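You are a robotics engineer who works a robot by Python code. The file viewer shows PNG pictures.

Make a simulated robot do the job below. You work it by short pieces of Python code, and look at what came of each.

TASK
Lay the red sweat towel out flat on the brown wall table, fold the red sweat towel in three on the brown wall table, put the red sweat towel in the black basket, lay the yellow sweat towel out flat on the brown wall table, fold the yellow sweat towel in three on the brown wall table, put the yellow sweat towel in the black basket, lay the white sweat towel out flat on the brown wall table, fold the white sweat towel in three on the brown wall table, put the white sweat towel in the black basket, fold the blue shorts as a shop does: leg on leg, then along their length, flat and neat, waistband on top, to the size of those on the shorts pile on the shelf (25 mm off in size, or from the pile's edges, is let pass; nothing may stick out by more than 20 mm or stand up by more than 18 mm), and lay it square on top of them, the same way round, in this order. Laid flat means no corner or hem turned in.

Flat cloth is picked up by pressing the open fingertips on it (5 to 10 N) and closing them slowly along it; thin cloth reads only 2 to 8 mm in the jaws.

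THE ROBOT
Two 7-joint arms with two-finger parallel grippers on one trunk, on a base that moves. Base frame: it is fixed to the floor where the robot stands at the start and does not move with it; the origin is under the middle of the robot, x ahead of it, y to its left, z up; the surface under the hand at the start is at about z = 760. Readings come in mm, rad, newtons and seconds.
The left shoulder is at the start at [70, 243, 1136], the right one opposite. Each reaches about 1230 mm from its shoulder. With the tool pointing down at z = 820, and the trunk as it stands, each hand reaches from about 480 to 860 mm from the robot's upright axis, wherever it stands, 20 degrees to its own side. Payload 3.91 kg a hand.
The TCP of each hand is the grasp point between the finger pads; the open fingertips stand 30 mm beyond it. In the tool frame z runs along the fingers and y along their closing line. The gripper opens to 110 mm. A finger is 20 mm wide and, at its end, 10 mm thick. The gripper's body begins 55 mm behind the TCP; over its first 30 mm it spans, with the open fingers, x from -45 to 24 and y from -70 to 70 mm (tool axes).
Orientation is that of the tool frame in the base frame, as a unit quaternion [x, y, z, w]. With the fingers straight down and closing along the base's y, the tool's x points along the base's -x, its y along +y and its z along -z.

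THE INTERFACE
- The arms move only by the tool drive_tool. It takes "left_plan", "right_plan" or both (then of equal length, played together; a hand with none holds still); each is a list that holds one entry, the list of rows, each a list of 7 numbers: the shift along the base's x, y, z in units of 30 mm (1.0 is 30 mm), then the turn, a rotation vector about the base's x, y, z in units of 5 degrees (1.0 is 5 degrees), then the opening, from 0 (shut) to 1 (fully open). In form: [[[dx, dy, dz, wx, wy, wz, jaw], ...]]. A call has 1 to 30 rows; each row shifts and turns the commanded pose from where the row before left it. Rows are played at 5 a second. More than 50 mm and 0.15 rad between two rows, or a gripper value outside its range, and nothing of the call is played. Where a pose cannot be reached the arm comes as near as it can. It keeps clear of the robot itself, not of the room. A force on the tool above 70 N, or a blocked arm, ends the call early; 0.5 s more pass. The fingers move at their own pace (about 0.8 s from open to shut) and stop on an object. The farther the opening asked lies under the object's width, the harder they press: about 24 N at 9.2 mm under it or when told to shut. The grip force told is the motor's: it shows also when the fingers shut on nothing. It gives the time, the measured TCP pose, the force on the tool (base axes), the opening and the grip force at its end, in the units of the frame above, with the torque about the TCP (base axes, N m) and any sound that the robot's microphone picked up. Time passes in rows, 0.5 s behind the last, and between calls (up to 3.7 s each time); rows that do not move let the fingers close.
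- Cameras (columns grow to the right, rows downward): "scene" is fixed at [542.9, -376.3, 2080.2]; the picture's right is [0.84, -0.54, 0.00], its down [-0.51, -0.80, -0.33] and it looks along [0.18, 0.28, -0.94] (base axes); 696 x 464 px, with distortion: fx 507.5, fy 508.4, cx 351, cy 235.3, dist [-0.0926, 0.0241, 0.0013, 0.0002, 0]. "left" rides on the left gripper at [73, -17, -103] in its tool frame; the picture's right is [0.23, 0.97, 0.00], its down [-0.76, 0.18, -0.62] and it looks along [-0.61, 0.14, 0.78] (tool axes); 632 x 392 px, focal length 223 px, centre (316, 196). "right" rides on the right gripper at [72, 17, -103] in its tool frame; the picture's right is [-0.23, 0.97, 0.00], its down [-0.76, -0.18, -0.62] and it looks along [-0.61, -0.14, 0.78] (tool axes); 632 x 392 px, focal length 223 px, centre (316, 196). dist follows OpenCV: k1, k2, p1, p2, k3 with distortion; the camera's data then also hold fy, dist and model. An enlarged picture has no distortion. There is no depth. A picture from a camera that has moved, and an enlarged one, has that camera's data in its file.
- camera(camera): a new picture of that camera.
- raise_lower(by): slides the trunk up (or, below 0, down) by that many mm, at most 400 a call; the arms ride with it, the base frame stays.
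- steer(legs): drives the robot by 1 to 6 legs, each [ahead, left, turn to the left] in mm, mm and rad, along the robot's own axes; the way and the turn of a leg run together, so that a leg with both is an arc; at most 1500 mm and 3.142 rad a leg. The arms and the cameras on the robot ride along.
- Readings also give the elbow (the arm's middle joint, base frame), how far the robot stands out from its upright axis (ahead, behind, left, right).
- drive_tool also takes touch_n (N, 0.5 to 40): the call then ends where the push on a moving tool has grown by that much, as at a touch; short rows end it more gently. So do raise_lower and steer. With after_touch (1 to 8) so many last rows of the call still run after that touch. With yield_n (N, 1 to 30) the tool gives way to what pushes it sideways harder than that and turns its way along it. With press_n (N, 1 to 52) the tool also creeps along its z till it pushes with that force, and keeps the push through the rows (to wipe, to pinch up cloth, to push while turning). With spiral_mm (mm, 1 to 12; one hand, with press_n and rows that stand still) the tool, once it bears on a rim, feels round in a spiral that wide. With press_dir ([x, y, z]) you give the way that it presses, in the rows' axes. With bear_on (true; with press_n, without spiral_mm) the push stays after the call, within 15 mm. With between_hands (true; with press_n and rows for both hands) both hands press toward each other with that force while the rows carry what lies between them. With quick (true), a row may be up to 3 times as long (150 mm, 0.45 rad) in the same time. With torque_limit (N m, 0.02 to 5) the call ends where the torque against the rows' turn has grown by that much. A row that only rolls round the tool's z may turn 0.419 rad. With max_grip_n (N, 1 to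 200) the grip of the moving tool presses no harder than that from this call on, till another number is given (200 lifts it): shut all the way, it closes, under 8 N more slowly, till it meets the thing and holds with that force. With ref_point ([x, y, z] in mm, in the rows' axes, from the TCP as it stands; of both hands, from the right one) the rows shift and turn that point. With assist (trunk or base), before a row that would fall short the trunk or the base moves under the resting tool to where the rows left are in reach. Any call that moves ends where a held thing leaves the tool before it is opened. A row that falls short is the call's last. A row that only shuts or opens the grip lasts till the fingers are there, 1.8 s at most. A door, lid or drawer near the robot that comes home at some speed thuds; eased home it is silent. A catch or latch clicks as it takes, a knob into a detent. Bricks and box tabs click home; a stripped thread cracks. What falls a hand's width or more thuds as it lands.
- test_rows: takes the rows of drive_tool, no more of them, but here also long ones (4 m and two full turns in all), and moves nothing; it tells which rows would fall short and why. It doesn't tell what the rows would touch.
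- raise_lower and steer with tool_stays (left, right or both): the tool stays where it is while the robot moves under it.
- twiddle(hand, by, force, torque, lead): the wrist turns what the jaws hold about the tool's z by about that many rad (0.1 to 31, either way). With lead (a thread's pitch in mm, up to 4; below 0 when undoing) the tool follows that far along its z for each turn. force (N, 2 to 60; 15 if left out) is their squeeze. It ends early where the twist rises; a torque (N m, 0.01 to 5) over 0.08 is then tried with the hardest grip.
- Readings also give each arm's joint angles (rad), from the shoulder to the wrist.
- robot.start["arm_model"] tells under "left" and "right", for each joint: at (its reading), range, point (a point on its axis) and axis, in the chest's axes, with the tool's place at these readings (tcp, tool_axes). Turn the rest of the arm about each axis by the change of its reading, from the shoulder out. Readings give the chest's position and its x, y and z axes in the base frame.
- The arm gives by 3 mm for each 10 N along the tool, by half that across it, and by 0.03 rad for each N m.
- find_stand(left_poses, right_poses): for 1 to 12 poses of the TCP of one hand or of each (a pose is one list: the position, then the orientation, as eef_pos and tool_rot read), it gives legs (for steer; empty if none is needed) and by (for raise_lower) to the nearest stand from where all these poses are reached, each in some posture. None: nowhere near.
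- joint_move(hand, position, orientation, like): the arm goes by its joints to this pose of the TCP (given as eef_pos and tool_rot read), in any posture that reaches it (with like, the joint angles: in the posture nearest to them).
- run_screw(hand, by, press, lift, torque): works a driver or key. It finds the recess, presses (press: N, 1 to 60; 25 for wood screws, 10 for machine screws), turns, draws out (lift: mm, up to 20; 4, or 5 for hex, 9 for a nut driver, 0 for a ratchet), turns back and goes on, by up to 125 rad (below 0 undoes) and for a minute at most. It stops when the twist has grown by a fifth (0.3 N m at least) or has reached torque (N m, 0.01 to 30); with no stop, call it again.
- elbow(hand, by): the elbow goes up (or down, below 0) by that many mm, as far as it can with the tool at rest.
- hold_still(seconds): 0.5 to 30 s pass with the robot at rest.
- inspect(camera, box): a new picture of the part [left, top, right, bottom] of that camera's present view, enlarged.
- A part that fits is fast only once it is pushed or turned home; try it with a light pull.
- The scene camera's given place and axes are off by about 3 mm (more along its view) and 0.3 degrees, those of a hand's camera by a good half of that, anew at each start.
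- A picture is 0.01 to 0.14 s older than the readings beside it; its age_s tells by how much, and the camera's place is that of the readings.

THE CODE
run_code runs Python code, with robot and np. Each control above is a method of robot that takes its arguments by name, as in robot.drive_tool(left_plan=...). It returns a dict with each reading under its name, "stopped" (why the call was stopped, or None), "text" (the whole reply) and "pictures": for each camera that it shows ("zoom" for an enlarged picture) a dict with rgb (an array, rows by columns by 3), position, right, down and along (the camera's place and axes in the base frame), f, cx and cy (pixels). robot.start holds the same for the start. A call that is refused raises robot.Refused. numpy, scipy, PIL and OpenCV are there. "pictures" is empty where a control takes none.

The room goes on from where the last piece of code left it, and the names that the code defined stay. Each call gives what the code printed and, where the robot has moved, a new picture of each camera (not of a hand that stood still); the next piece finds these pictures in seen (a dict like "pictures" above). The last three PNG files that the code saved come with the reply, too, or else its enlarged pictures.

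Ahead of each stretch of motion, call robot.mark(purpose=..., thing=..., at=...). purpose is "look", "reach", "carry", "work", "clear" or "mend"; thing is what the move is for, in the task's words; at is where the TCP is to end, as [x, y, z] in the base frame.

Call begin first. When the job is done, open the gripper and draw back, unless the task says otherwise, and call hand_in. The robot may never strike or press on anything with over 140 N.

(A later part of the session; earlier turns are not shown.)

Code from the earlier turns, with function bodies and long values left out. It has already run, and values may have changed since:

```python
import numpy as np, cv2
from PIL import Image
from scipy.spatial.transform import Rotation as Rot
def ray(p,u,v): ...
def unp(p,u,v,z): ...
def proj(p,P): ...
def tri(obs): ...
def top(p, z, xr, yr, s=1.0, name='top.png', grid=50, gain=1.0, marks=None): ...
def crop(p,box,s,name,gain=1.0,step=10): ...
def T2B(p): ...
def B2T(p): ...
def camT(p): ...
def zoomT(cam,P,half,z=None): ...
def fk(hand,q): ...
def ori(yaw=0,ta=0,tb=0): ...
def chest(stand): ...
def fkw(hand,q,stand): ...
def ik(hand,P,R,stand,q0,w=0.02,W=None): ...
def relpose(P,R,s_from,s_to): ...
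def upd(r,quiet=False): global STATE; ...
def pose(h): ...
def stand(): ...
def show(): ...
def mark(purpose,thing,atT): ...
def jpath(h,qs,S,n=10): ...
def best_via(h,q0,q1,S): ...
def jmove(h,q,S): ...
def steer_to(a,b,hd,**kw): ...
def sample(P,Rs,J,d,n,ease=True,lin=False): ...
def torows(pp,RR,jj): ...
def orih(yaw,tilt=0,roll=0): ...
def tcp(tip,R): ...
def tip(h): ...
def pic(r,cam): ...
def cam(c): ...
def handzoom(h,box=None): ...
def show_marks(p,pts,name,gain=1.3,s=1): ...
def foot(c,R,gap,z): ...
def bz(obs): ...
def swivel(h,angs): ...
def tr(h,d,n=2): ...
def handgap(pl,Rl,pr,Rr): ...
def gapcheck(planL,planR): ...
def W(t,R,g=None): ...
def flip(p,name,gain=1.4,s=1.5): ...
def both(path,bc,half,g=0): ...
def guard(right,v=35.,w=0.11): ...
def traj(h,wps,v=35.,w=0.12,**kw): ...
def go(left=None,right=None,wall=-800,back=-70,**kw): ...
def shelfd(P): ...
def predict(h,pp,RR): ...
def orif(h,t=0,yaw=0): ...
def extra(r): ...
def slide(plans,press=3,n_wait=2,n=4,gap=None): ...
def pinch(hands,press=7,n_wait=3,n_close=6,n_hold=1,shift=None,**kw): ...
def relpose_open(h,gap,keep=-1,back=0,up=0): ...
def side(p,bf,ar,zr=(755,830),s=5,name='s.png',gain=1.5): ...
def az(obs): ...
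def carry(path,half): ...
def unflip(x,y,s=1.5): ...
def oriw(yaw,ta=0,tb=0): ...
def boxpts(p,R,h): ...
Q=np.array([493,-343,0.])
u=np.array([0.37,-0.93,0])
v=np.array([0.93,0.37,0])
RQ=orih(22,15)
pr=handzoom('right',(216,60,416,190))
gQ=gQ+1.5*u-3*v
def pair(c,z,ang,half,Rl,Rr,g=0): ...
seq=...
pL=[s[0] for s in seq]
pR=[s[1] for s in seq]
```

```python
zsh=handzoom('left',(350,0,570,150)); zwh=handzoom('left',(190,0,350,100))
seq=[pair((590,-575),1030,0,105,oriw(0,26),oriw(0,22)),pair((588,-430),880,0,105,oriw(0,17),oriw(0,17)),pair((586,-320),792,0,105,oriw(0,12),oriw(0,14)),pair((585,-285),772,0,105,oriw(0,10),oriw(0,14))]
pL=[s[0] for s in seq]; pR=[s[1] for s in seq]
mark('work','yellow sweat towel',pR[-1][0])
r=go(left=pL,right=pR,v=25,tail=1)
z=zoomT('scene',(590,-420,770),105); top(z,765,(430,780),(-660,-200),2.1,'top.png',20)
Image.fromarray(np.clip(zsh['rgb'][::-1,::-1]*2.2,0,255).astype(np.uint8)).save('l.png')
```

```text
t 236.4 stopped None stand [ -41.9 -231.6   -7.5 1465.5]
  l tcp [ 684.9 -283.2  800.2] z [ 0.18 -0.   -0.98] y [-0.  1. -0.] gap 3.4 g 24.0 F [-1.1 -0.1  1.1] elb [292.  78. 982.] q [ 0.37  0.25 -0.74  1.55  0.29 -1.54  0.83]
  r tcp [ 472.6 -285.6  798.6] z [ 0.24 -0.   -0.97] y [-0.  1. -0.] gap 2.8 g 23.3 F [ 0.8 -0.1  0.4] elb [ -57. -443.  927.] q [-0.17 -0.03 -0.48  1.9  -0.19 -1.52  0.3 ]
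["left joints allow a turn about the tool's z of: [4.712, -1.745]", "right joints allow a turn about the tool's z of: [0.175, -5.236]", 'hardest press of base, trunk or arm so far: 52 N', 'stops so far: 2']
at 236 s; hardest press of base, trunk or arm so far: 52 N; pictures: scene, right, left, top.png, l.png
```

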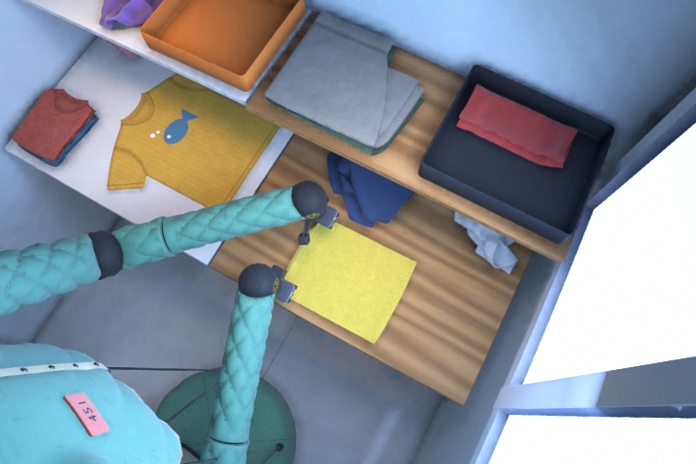

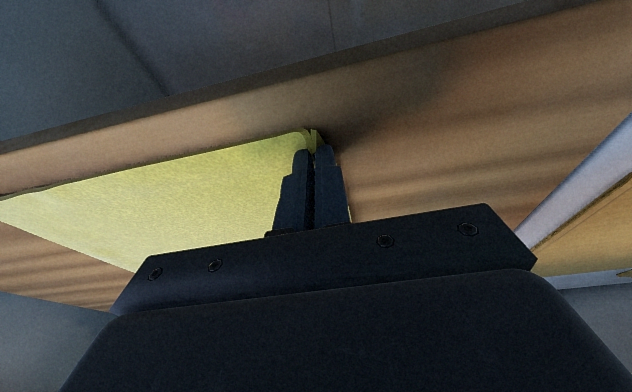

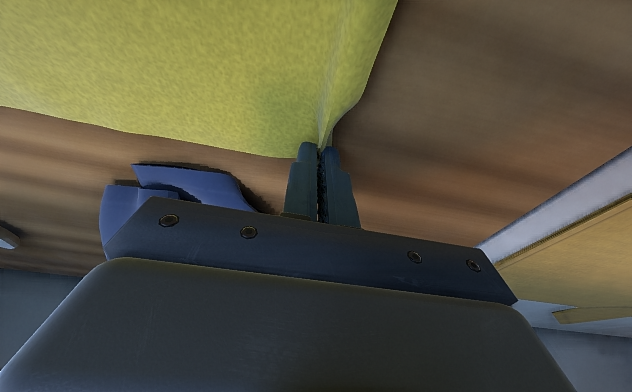

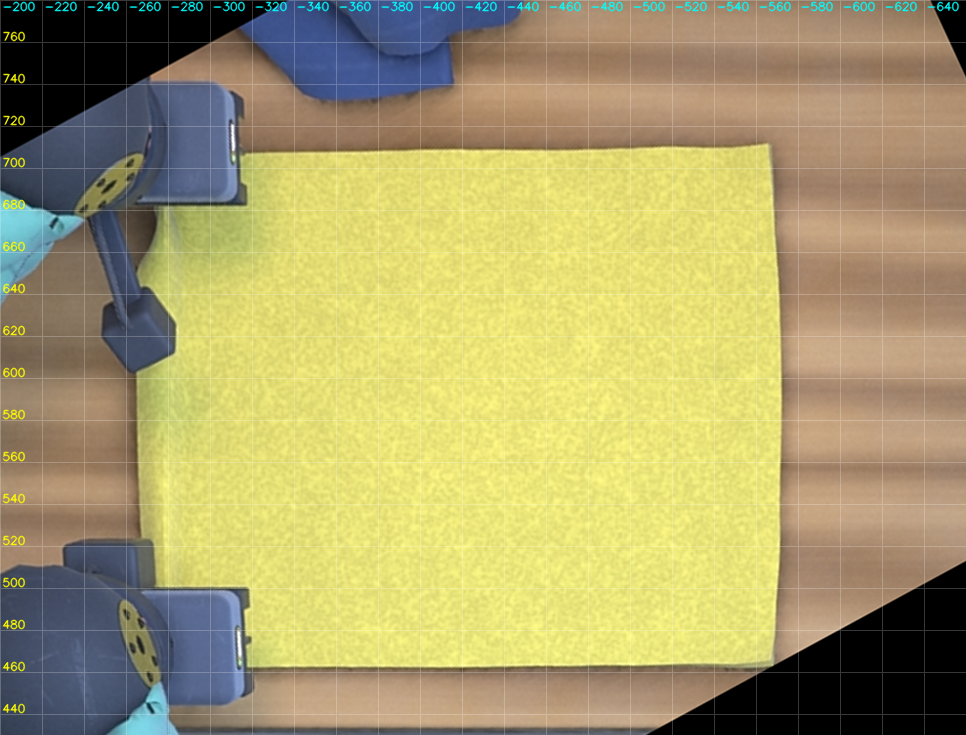

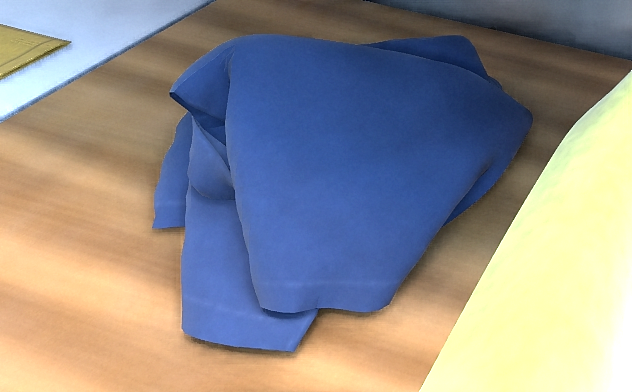

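```python
Rl=oriw(0,10); Rr=oriw(0,14)
mark('clear','yellow sweat towel',(475,-270,820))
go(left=[W((690,-264,769),Rl,42)],right=[W((480,-266,769),Rr,42)],n=5,ease=False,quiet=True)
r=go(left=[W((692,-270,795),Rl,34)],right=[W((481,-272,795),Rr,34)],v=10,ease=False,tail=1)
z=zoomT('scene',(590,-420,770),105); top(z,765,(430,780),(-660,-200),2.1,'top.png',20)
pl=cam('left'); pr=cam('right'); flip(pl,'l.png',1.2,1.5); flip(pr,'r.png',1.2,1.5)
```

```text
["left joints allow a turn about the tool's z of: [4.712, -1.571]", "right joints allow a turn about the tool's z of: [0.0, -5.236]", 'hardest press of base, trunk or arm so far: 52 N', 'stops so far: 2']
t 239.5 stopped None stand [ -41.9 -231.6   -7.5 1465.4]
  l tcp [ 687.8 -270.   823.4] z [ 0.18 -0.   -0.98] y [-0.  1. -0.] gap 33.6 g 0.0 F [-0.2  0.2 -0.3] elb [293.  90. 985.] q [ 0.38  0.27 -0.71  1.6   0.31 -1.58  0.82]
  r tcp [ 473.9 -272.8  822.1] z [ 0.24 -0.   -0.97] y [-0.  1. -0.] gap 34.2 g 0.1 F [-0.3  0.1  0.1] elb [ -52. -432.  928.] q [-0.16 -0.05 -0.49  1.94 -0.2  -1.57  0.31]
["left joints allow a turn about the tool's z of: [4.712, -1.571]", "right joints allow a turn about the tool's z of: [0.0, -5.236]", 'hardest press of base, trunk or arm so far: 52 N', 'stops so far: 2']
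at 240 s; hardest press of base, trunk or arm so far: 52 N; pictures: scene, right, left, top.png, l.png, r.png
```

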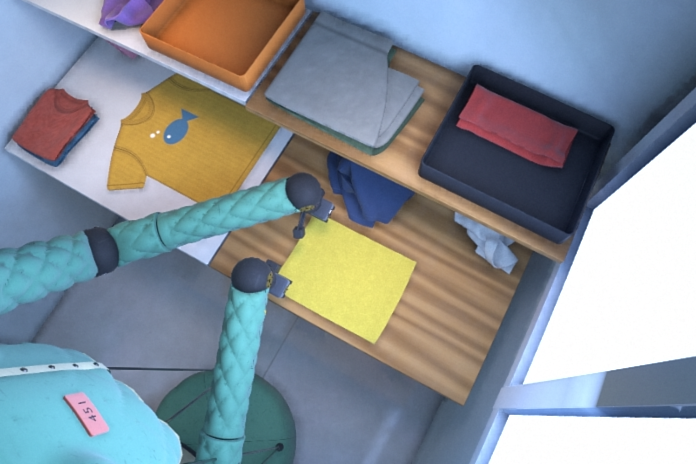

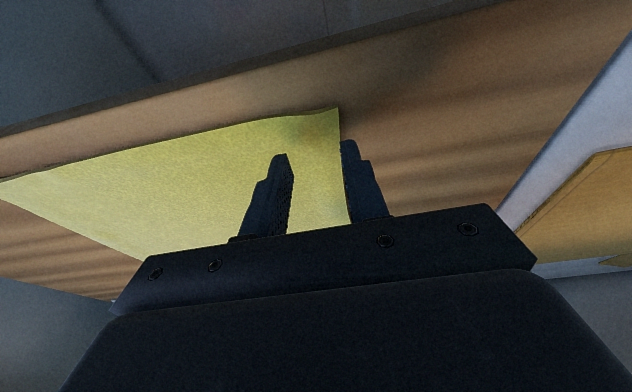

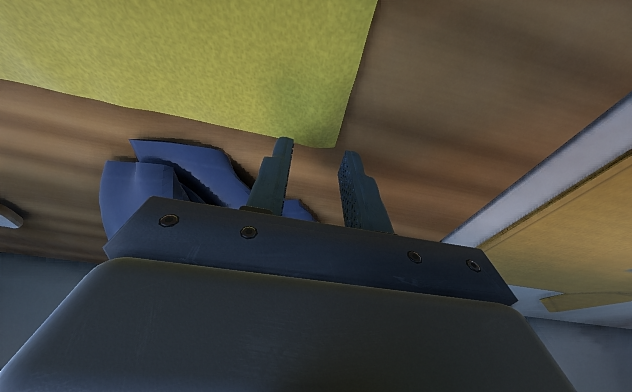

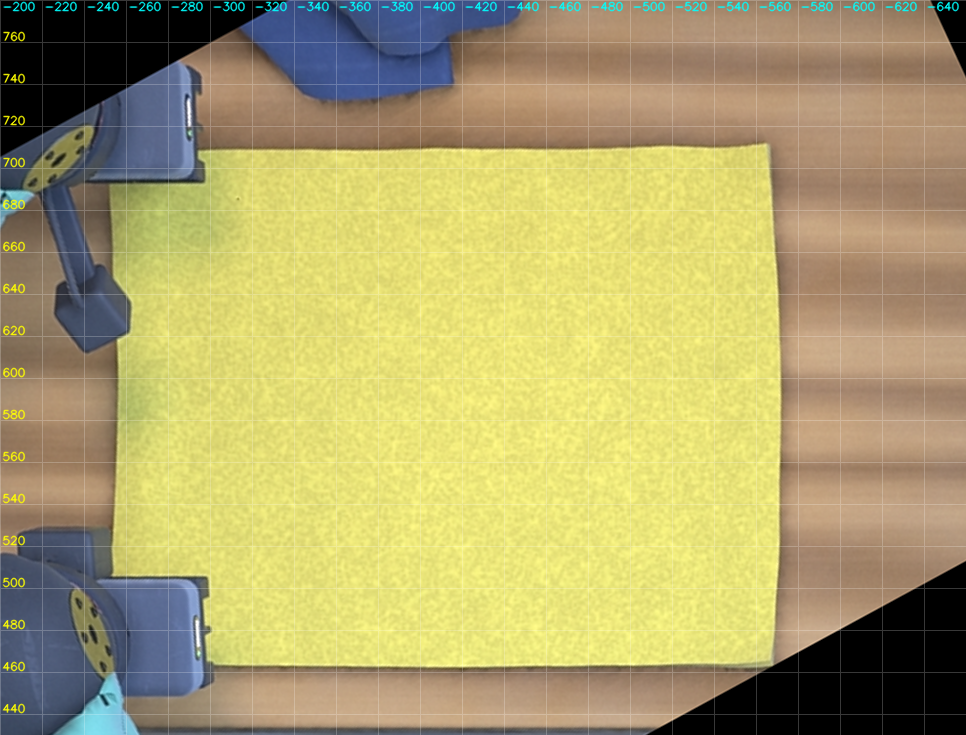

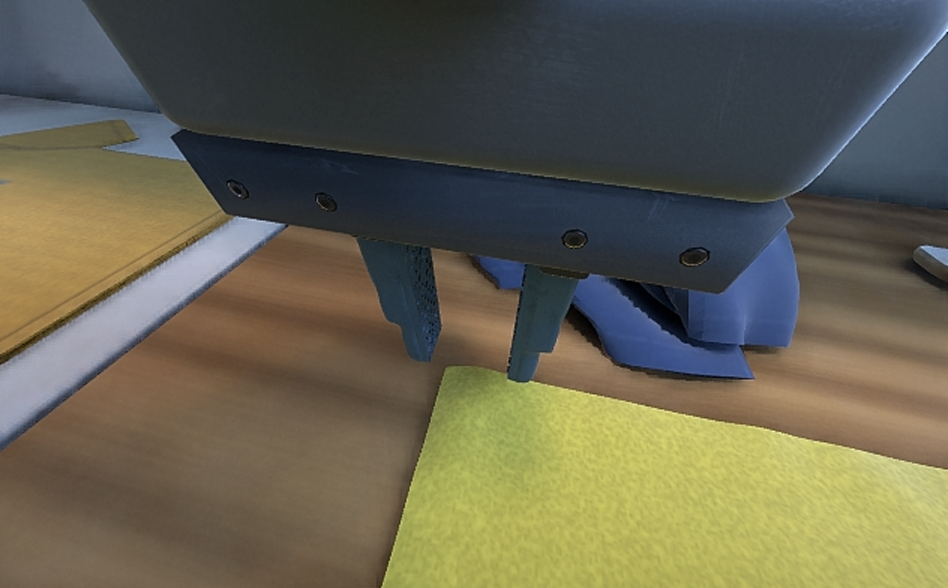

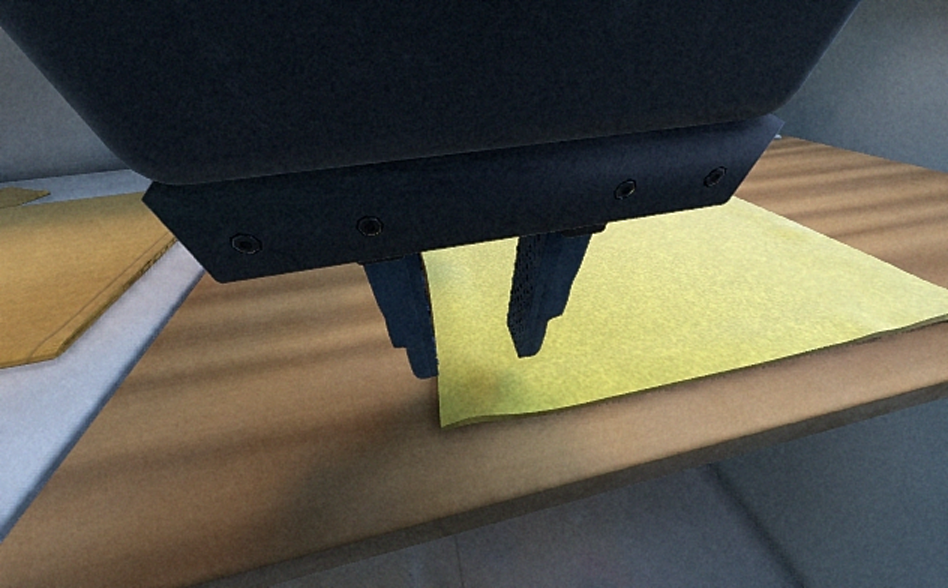

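```python
z2=zoomT('scene',(585,-560,765),62); top(z2,765,(440,730),(-620,-480),3,'top.png',20)
pl=cam('left'); pr=cam('right'); print(unp(pl,335,147.5,765),unp(pr,338,108,765))
def orir(ta,tb): return Rot.from_euler('x',tb,degrees=True).as_matrix()@orih(0,ta)
h0=-252
arc=[(38,766,0),(58,793,8),(100,818,22),(140,808,36),(166,790,45)]
fL=[W((700,h0-s,z),orir(10,t),0) for s,z,t in arc]; fR=[W((482,h0-s,z),orir(14,t),0) for s,z,t in arc]
go(left=fL,right=fR,dry=True); gapcheck(fL,fR)
```

```text
[ 699.69 -253.8   765.  ] [ 464.49 -252.42  765.  ]
right arm reaches b -620 elbow a [-60. -66. -71. -75. -79. -82. -83. -81.]
left q min [ 0.37 -0.16 -1.09  0.89 -0.05 -1.97  0.82] max [ 0.67  0.25 -0.73  1.55  0.3  -1.53  0.9 ] err [0. 0.] elbow end [ 387. -162. 1064.] arm-shelf gap 53 lowest body z 802
right q min [-0.22 -0.04 -0.48  1.88 -0.19 -1.55 -0.03] max [-0.17  0.05  0.03  2.03  0.85 -1.5   0.31] err [0. 0.] elbow end [ -81. -498.  929.] arm-shelf gap 270 lowest body z 800
rows 11
every row is in reach
hand gaps [37, 42, 44, 44, 44, 44, 44, 44, 44, 44, 44, 44, 44, 44, 44]
at 240 s; hardest press of base, trunk or arm so far: 52 N; pictures: scene, top.png
```

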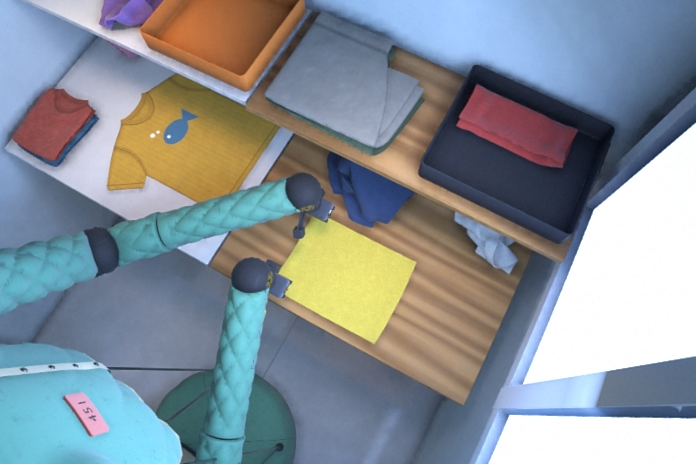

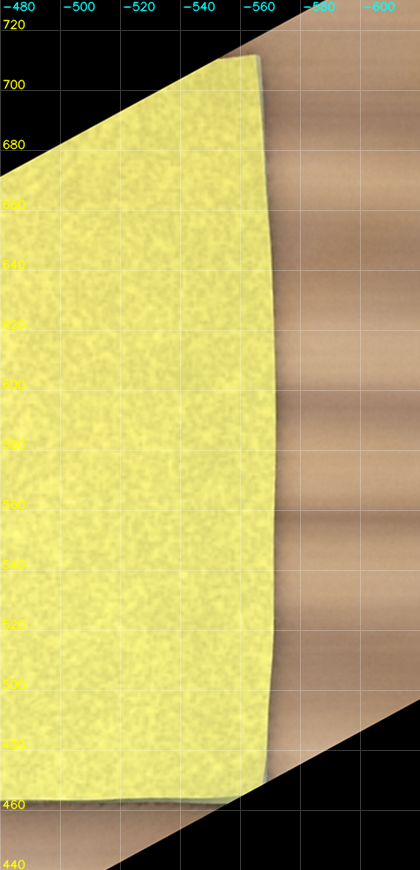

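```python
pr=handzoom('right',(0,150,130,240)); flip(pr,'r.png',1.1,1.4)
```

```text
at 240 s; hardest press of base, trunk or arm so far: 52 N; pictures: r.png
```

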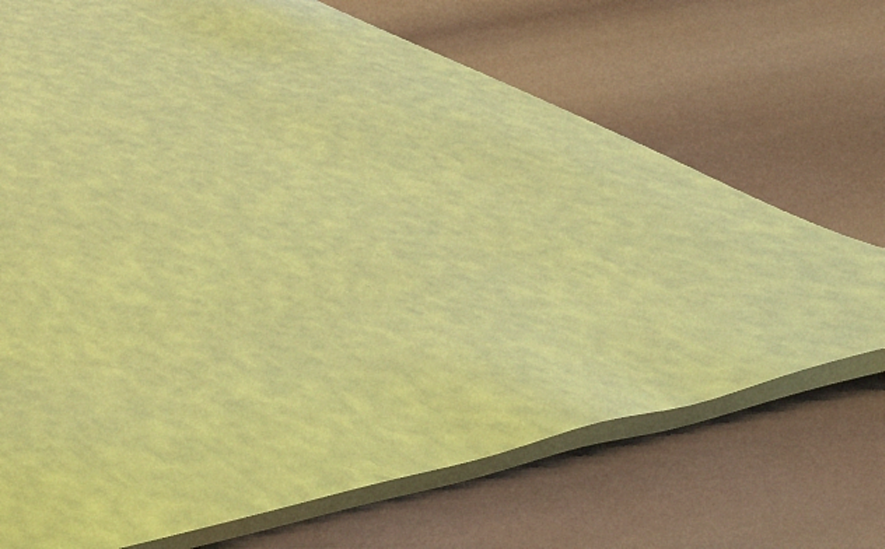

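```python
Rl=orir(9,0); Rr=orir(9,0)
mark('reach','yellow sweat towel',(476,-290,795))
go(left=[W((695,-278.5,780),Rl,34),W((695,-278.5,767),Rl,34)],right=[W((481,-277,780),Rr,34),W((481,-277,767),Rr,34)],v=8,ease=False,quiet=True)
r=pinch(['left','right'],shift=(0,-14,0))
za=handzoom('left',(236,90,396,190)); zb_=handzoom('right',(236,90,396,190)); flip(za,'l.png',1.3,1); flip(zb_,'r.png',1.3,1)
```

```text
["left joints allow a turn about the tool's z of: [4.538, -1.571]", "right joints allow a turn about the tool's z of: [0.175, -5.061]", 'hardest press of base, trunk or arm so far: 52 N', 'stops so far: 2']
left tip [ 696.4 -291.8  765.2] gap 6.4 F [-0.6  2.   6.2]
right tip [ 480.9 -290.4  764.4] gap 8.1 F [-0.1  2.2  7.7]
at 243 s; hardest press of base, trunk or arm so far: 52 N; pictures: scene, right, left, l.png, r.png
```

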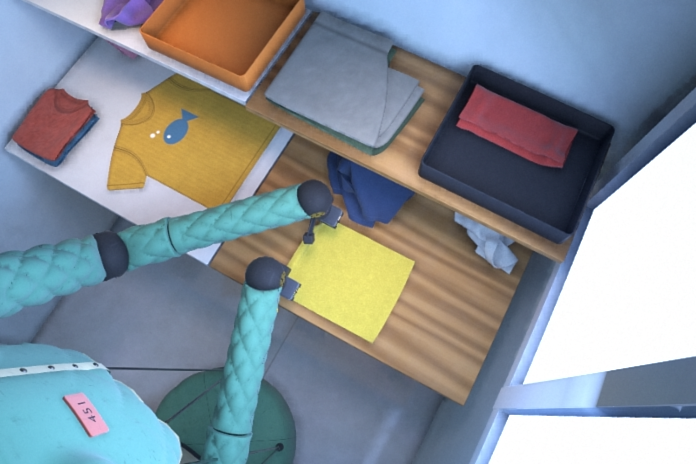

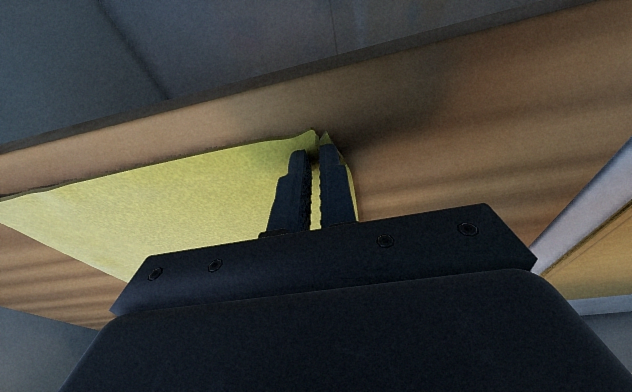

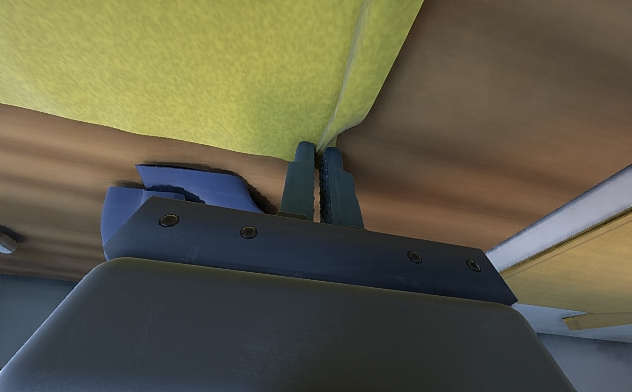

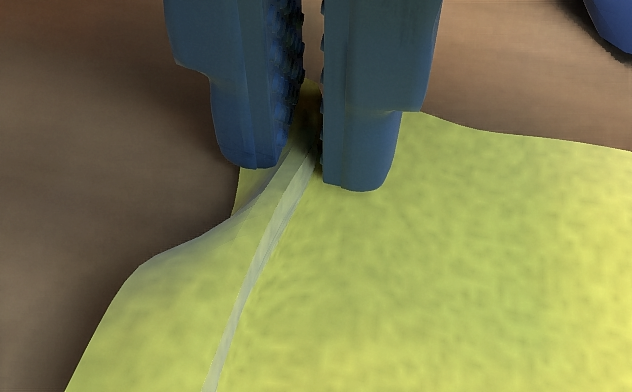

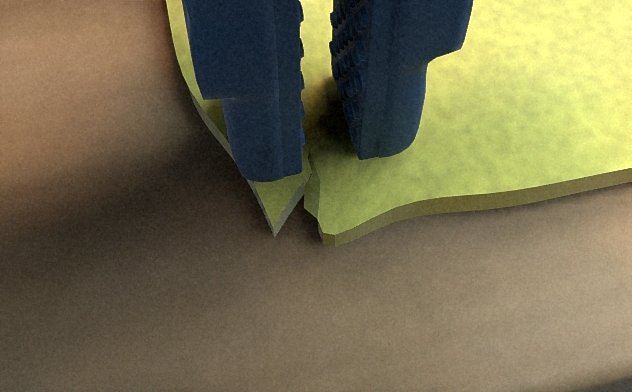

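```python
h0=-253
arc=[(57,793,8),(100,818,21),(140,809,34),(166,791,43)]
fL=[W((696,h0-s,z),orir(9,t),0) for s,z,t in arc]; fR=[W((481,h0-s,z),orir(9,t),0) for s,z,t in arc]
mark('work','yellow sweat towel',fR[-1][0])
r=go(left=fL,right=fR,v=15,w=0.09,tail=1,back=-85)
zb_=handzoom('right',(156,50,476,240)); flip(zb_,'r.png',1.3,1.3)
z=zoomT('scene',(590,-420,770),105); top(z,770,(430,780),(-660,-200),2.1,'top.png',20)
```

```text
t 244.3 stopped stopped in row 4 (right hand): the held thing left the tool; the commanded pose is now the measured one stand [ -42.  -231.5   -7.5 1465.4]
  l tcp [ 690.7 -314.3  818. ] z [ 0.16  0.14 -0.98] y [-0.    0.99  0.14] gap 2.5 g 23.6 F [0.1 0.  0.1] elb [319.  38. 991.] q [ 0.44  0.18 -0.79  1.49  0.22 -1.68  0.85]
  r tcp [ 476.  -315.2  819.2] z [ 0.16  0.13 -0.98] y [-0.    0.99  0.13] gap 0.0 g 19.2 F [-0.2  0.1  0. ] elb [ -49. -444.  926.] q [-0.16 -0.04 -0.37  1.95 -0.   -1.62  0.23]
["left joints allow a turn about the tool's z of: [4.538, -1.571]", "right joints allow a turn about the tool's z of: [0.175, -5.061]", 'hardest press of base, trunk or arm so far: 52 N', 'stops so far: 2', 'stopped in row 4 (right hand): the held thing left the tool; the commanded pose is now the measured one']
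at 244 s; hardest press of base, trunk or arm so far: 52 N; pictures: scene, right, left, r.png, top.png
```

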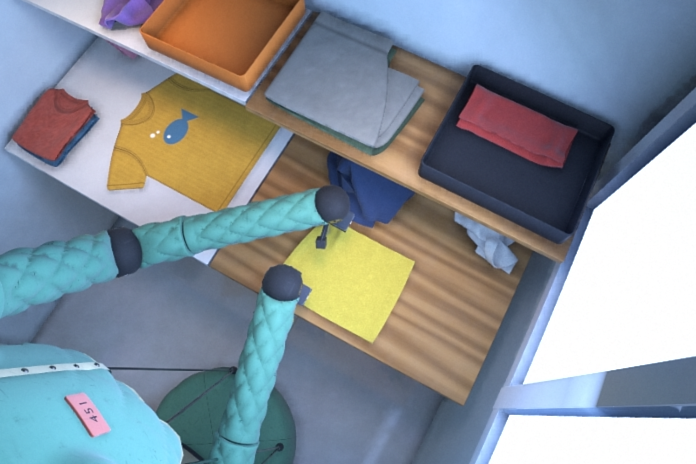

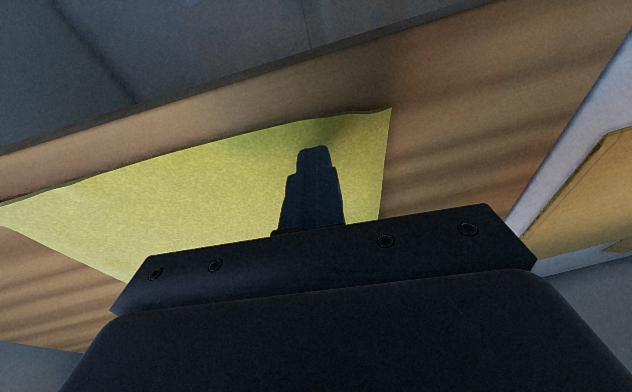

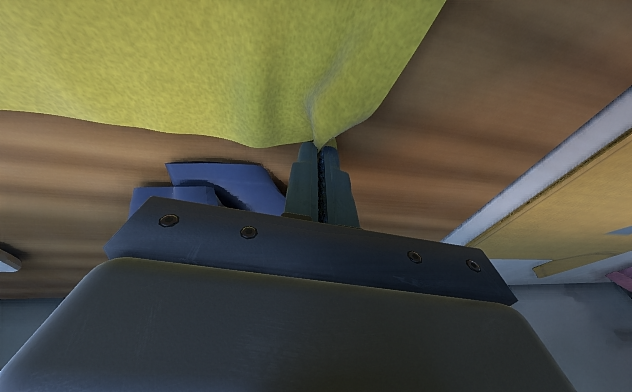

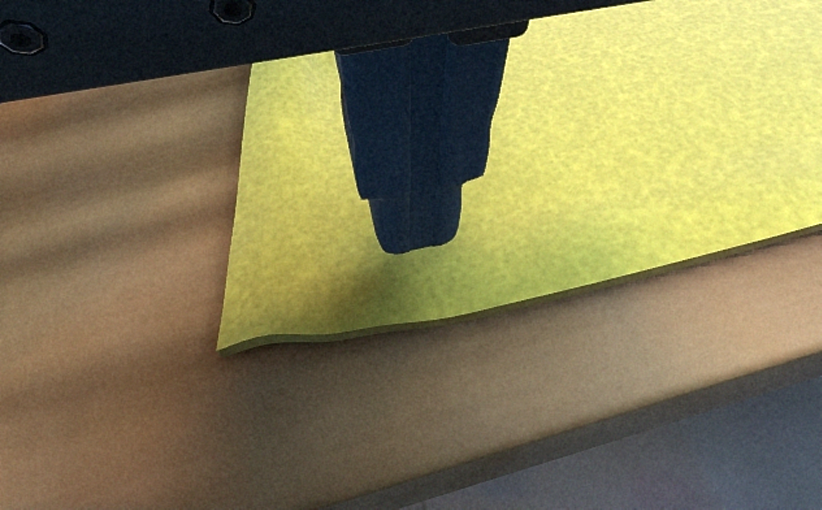

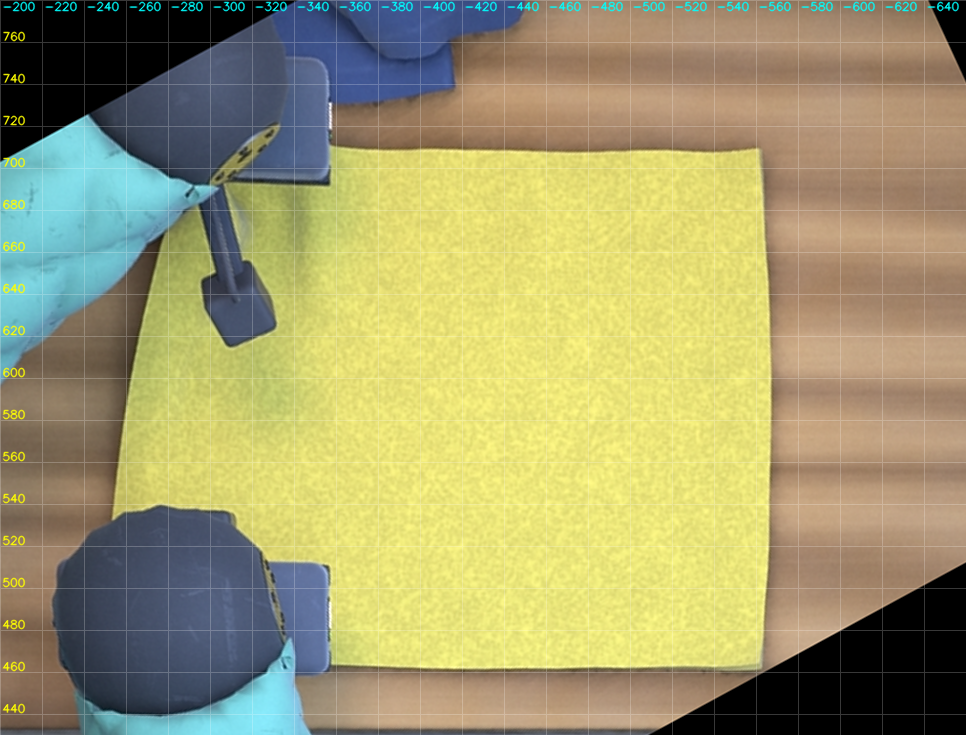

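```python
pr=cam('right'); c=unp(pr,391,107.5,765); print(c)
Rr=orir(6,0); g=np.array([c[0]+16,c[1]-9-20,0])
mark('mend','yellow sweat towel',g+[0,0,795])
go(right=[W(g+[0,0,785],Rr,40),W(g+[0,0,767],Rr,40)],v=10,ease=False,quiet=True,tail=1)
r=pinch('right',press=8,shift=(0,-13,0),n_close=7)
zb_=handzoom('right',(236,90,396,190)); flip(zb_,'r.png',1.3,1)
```

```text
[ 473.47 -249.61  765.  ]
["right joints allow a turn about the tool's z of: [0.175, -4.887]", 'hardest press of base, trunk or arm so far: 52 N', 'stops so far: 2']
right tip [ 489.9 -290.   764.1] gap 4.5 F [-0.4  2.7  8.5]
at 248 s; hardest press of base, trunk or arm so far: 52 N; pictures: scene, right, r.png
```

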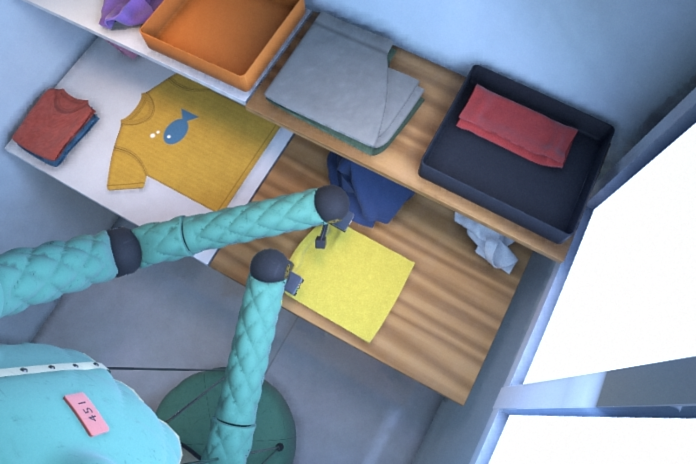

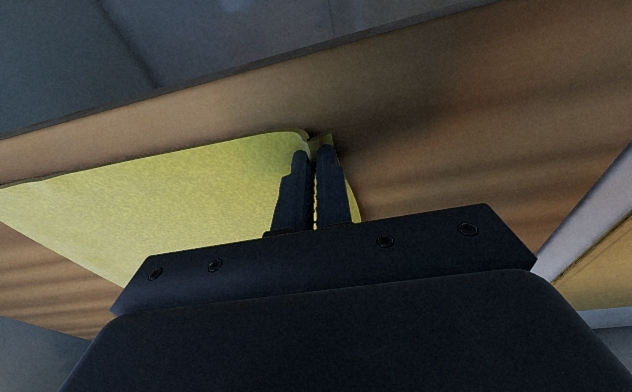

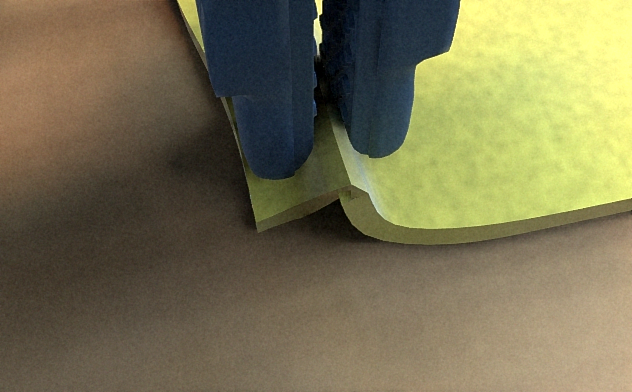

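```python
fL=[W((696,b,z),orir(9,t),0) for b,z,t in [(-314,795,9),(-350,816,21),(-388,808,34),(-414,791,43)]]
fR=[W((a,b,z),orir(8,t),0) for a,b,z,t in [(487,-309,792,8),(484,-348,813,21),(482,-385,806,34),(481,-409,791,43)]]
mark('work','yellow sweat towel',fR[-1][0])
r=go(left=fL,right=fR,v=15,w=0.09,tail=1,back=-85)
zb_=handzoom('right',(156,50,476,240)); flip(zb_,'r.png',1.3,1.3)
z=zoomT('scene',(590,-420,770),105); top(z,770,(430,780),(-660,-200),2.1,'top.png',20)
```

```text
t 252.2 stopped None stand [ -41.9 -231.6   -7.5 1465.4]
  l tcp [ 691.1 -434.   811.5] z [ 0.16  0.67 -0.72] y [0.   0.73 0.68] gap 2.5 g 23.6 F [-0.1 -0.8  1. ] elb [ 383. -145. 1054.] q [ 0.66 -0.13 -1.05  0.97 -0.05 -1.98  0.9 ]
  r tcp [ 476.9 -430.5  809.7] z [ 0.15  0.67 -0.73] y [-0.    0.74  0.68] gap 4.2 g 21.8 F [-0.1  0.3  0.1] elb [ -57. -473.  926.] q [-0.17 -0.01  0.03  1.87  0.75 -1.62 -0.04]
["left joints allow a turn about the tool's z of: [4.189, -1.396]", "right joints allow a turn about the tool's z of: [0.524, -3.316]", 'hardest press of base, trunk or arm so far: 52 N', 'stops so far: 2']
at 252 s; hardest press of base, trunk or arm so far: 52 N; pictures: scene, right, left, r.png, top.png
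```

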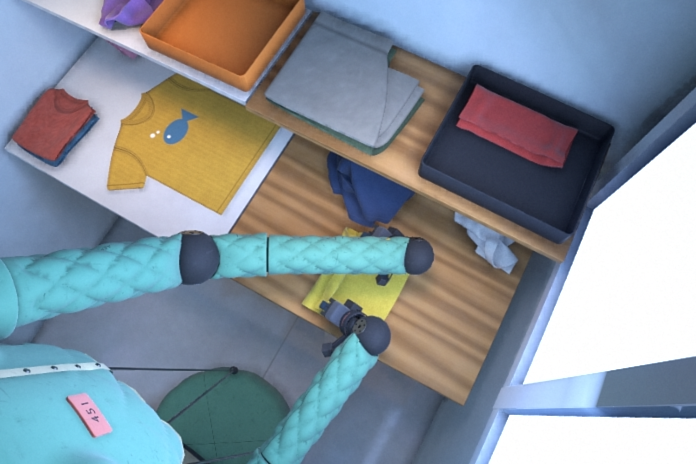

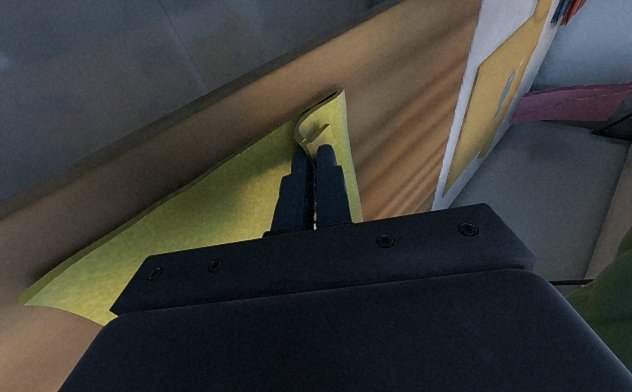

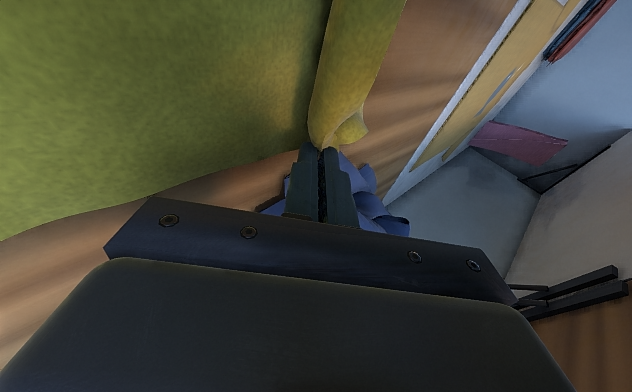

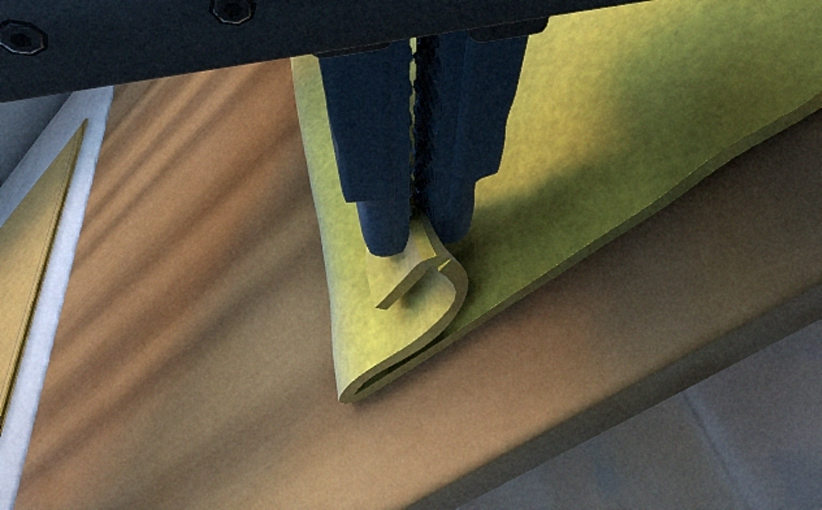

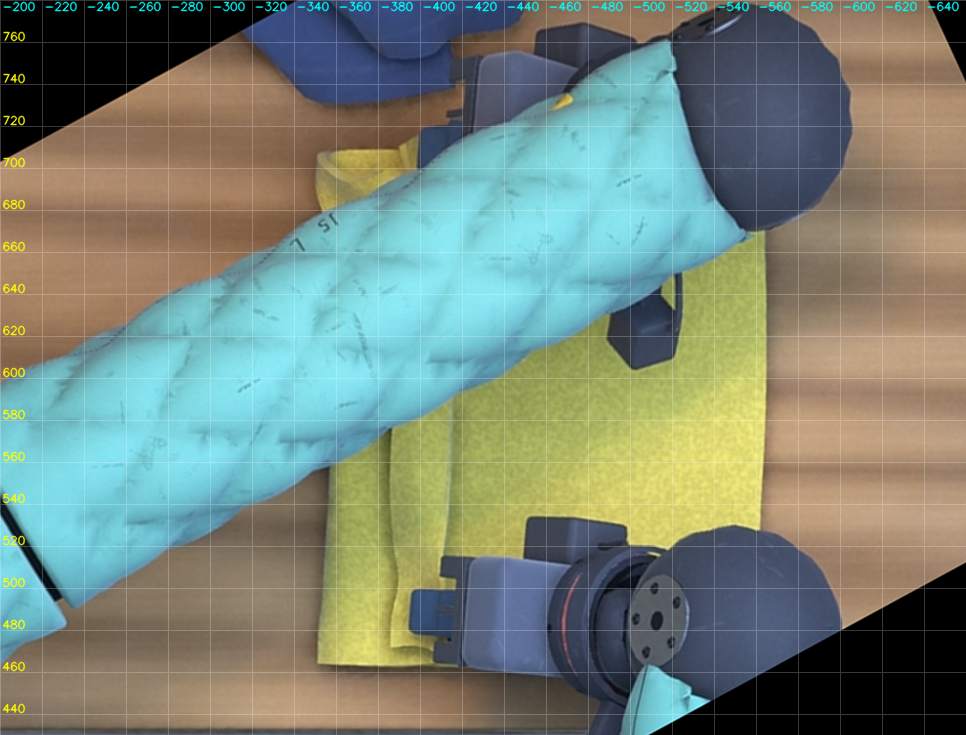

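```python
mark('clear','yellow sweat towel',(478,-535,820))
go(left=[relpose_open('left',40)],right=[relpose_open('right',40)],n=4,ease=False,tail=1,quiet=True,back=-85)
pL=[W((696,-440,815),orir(9,30),50),W((695,-490,815),orir(8,12),42),W((695,-535,790),orir(6,0),38)]
pR=[W((481,-436,815),orir(8,30),50),W((480,-488,815),orir(7,12),42),W((479,-533,790),orir(6,0),38)]
mark('reach','yellow sweat towel',pR[-1][0])
r=go(left=pL,right=pR,v=15,w=0.1,tail=2,back=-85)
pl=cam('left'); pr=cam('right'); flip(pl,'l.png',1.2,1.5); flip(pr,'r.png',1.2,1.5)
z=zoomT('scene',(590,-450,770),105); top(z,770,(430,780),(-660,-300),2.1,'top.png',20)
```

```text
["left joints allow a turn about the tool's z of: [4.363, -1.571]", "right joints allow a turn about the tool's z of: [0.349, -3.491]", 'hardest press of base, trunk or arm so far: 52 N', 'stops so far: 2']
t 256.4 stopped None stand [ -41.9 -231.6   -7.5 1465.7]
  l tcp [ 691.8 -535.   819.1] z [ 0.1   0.   -0.99] y [-0.  1.  0.] gap 38.6 g 0.1 F [ 0.5 -0.1  0.2] elb [ 344. -142. 1026.] q [ 0.55 -0.14 -0.8   1.14  0.21 -1.55  0.92]
  r tcp [ 475.8 -533.1  817.1] z [ 0.11 -0.   -0.99] y [ 0.  1. -0.] gap 38.1 g 0.1 F [-0.1 -0.2  0.4] elb [ -51. -576.  934.] q [-0.13  0.19 -0.17  1.98  0.15 -1.68  0.1 ]
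["left joints allow a turn about the tool's z of: [4.363, -0.349]", "right joints allow a turn about the tool's z of: [0.873, -4.014]", 'hardest press of base, trunk or arm so far: 52 N', 'stops so far: 2']
at 256 s; hardest press of base, trunk or arm so far: 52 N; pictures: scene, right, left, l.png, r.png, top.png
```

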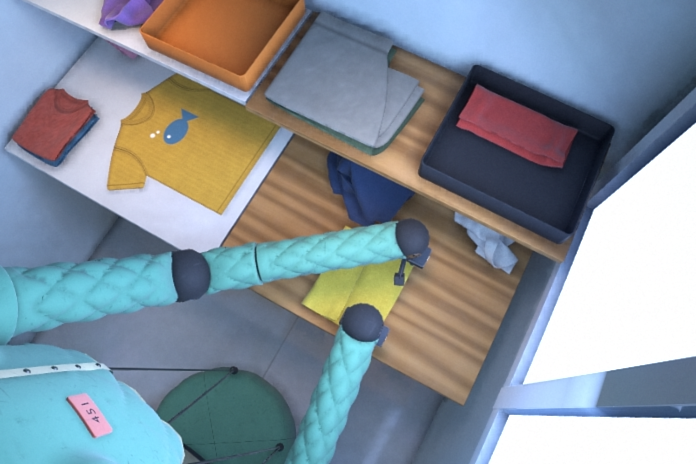

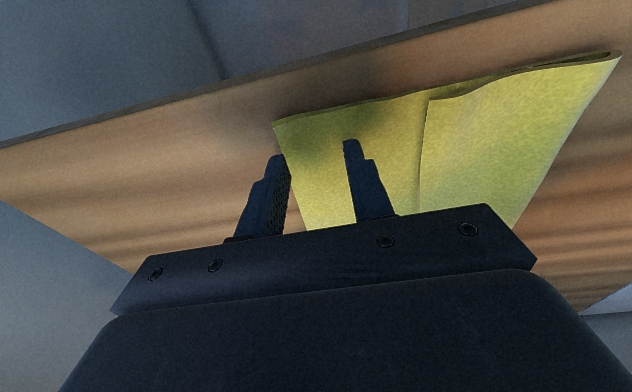

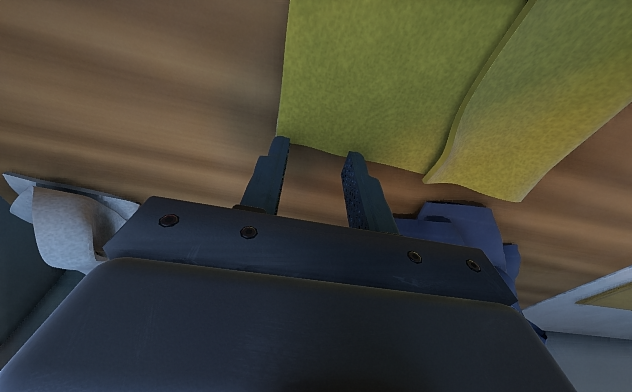

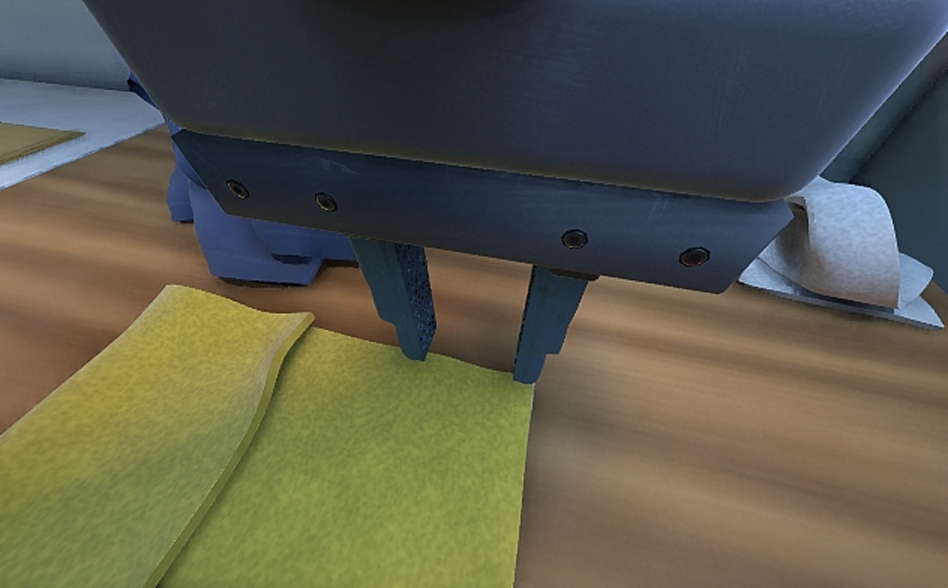

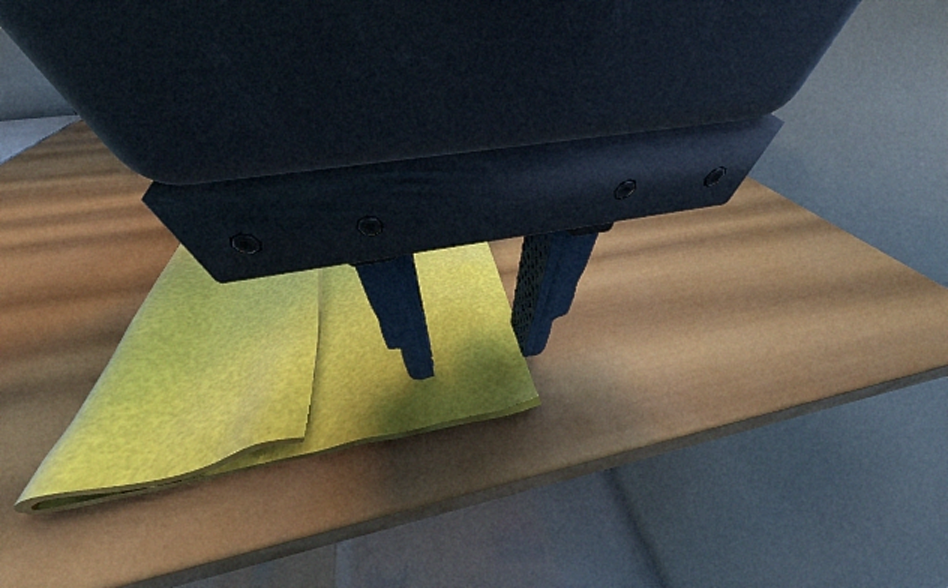

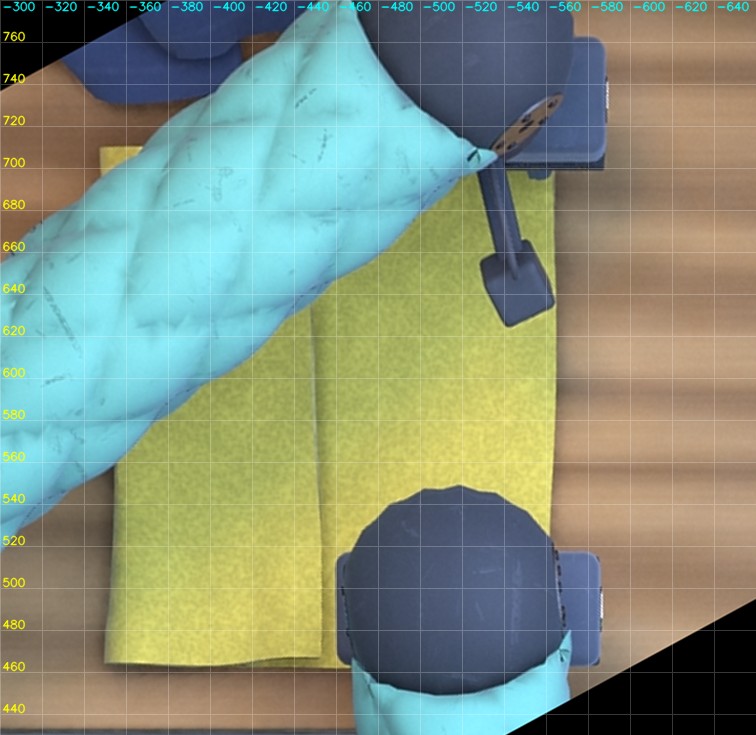

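```python
cl=unp(pl,276,137,765); cr=unp(pr,273,122,765); print(cl,cr,unp(pl,282,100,765),unp(pl,424,181,772),unp(pr,429,100,770))
Rl=orir(6,0)
gl=np.array([694,cl[1]+8.5+19,0]); gr=np.array([479,cr[1]+8.5+19,0]); print(gl,gr)
mark('reach','yellow sweat towel',gr+[0,0,795])
go(left=[W(gl+[0,0,767],Rl,38)],right=[W(gr+[0,0,767],Rl,38)],v=8,ease=False,quiet=True)
r=pinch(['left','right'],press=8,shift=(0,13,0),n_close=7)
za=handzoom('left',(236,90,396,190)); zb_=handzoom('right',(236,90,396,190)); flip(za,'l.png',1.5,1); flip(zb_,'r.png',1.3,1)
```

```text
[ 698.47 -564.6   765.  ] [ 456.51 -558.34  765.  ] [ 670.36 -563.59  765.  ] [ 705.46 -440.9   772.  ] [ 463.92 -455.66  770.  ]
[ 694.  -537.1    0. ] [ 479.   -530.84    0.  ]
["left joints allow a turn about the tool's z of: [4.363, -0.349]", "right joints allow a turn about the tool's z of: [0.873, -4.712]", 'hardest press of base, trunk or arm so far: 52 N', 'stops so far: 2']
left tip [ 694.  -525.5  764.4] gap 4.2 F [ 0.4 -2.3  8.5]
right tip [ 479.1 -520.1  764.4] gap 5.9 F [-0.1 -2.4  6.8]
at 260 s; hardest press of base, trunk or arm so far: 52 N; pictures: scene, right, left, l.png, r.png
```

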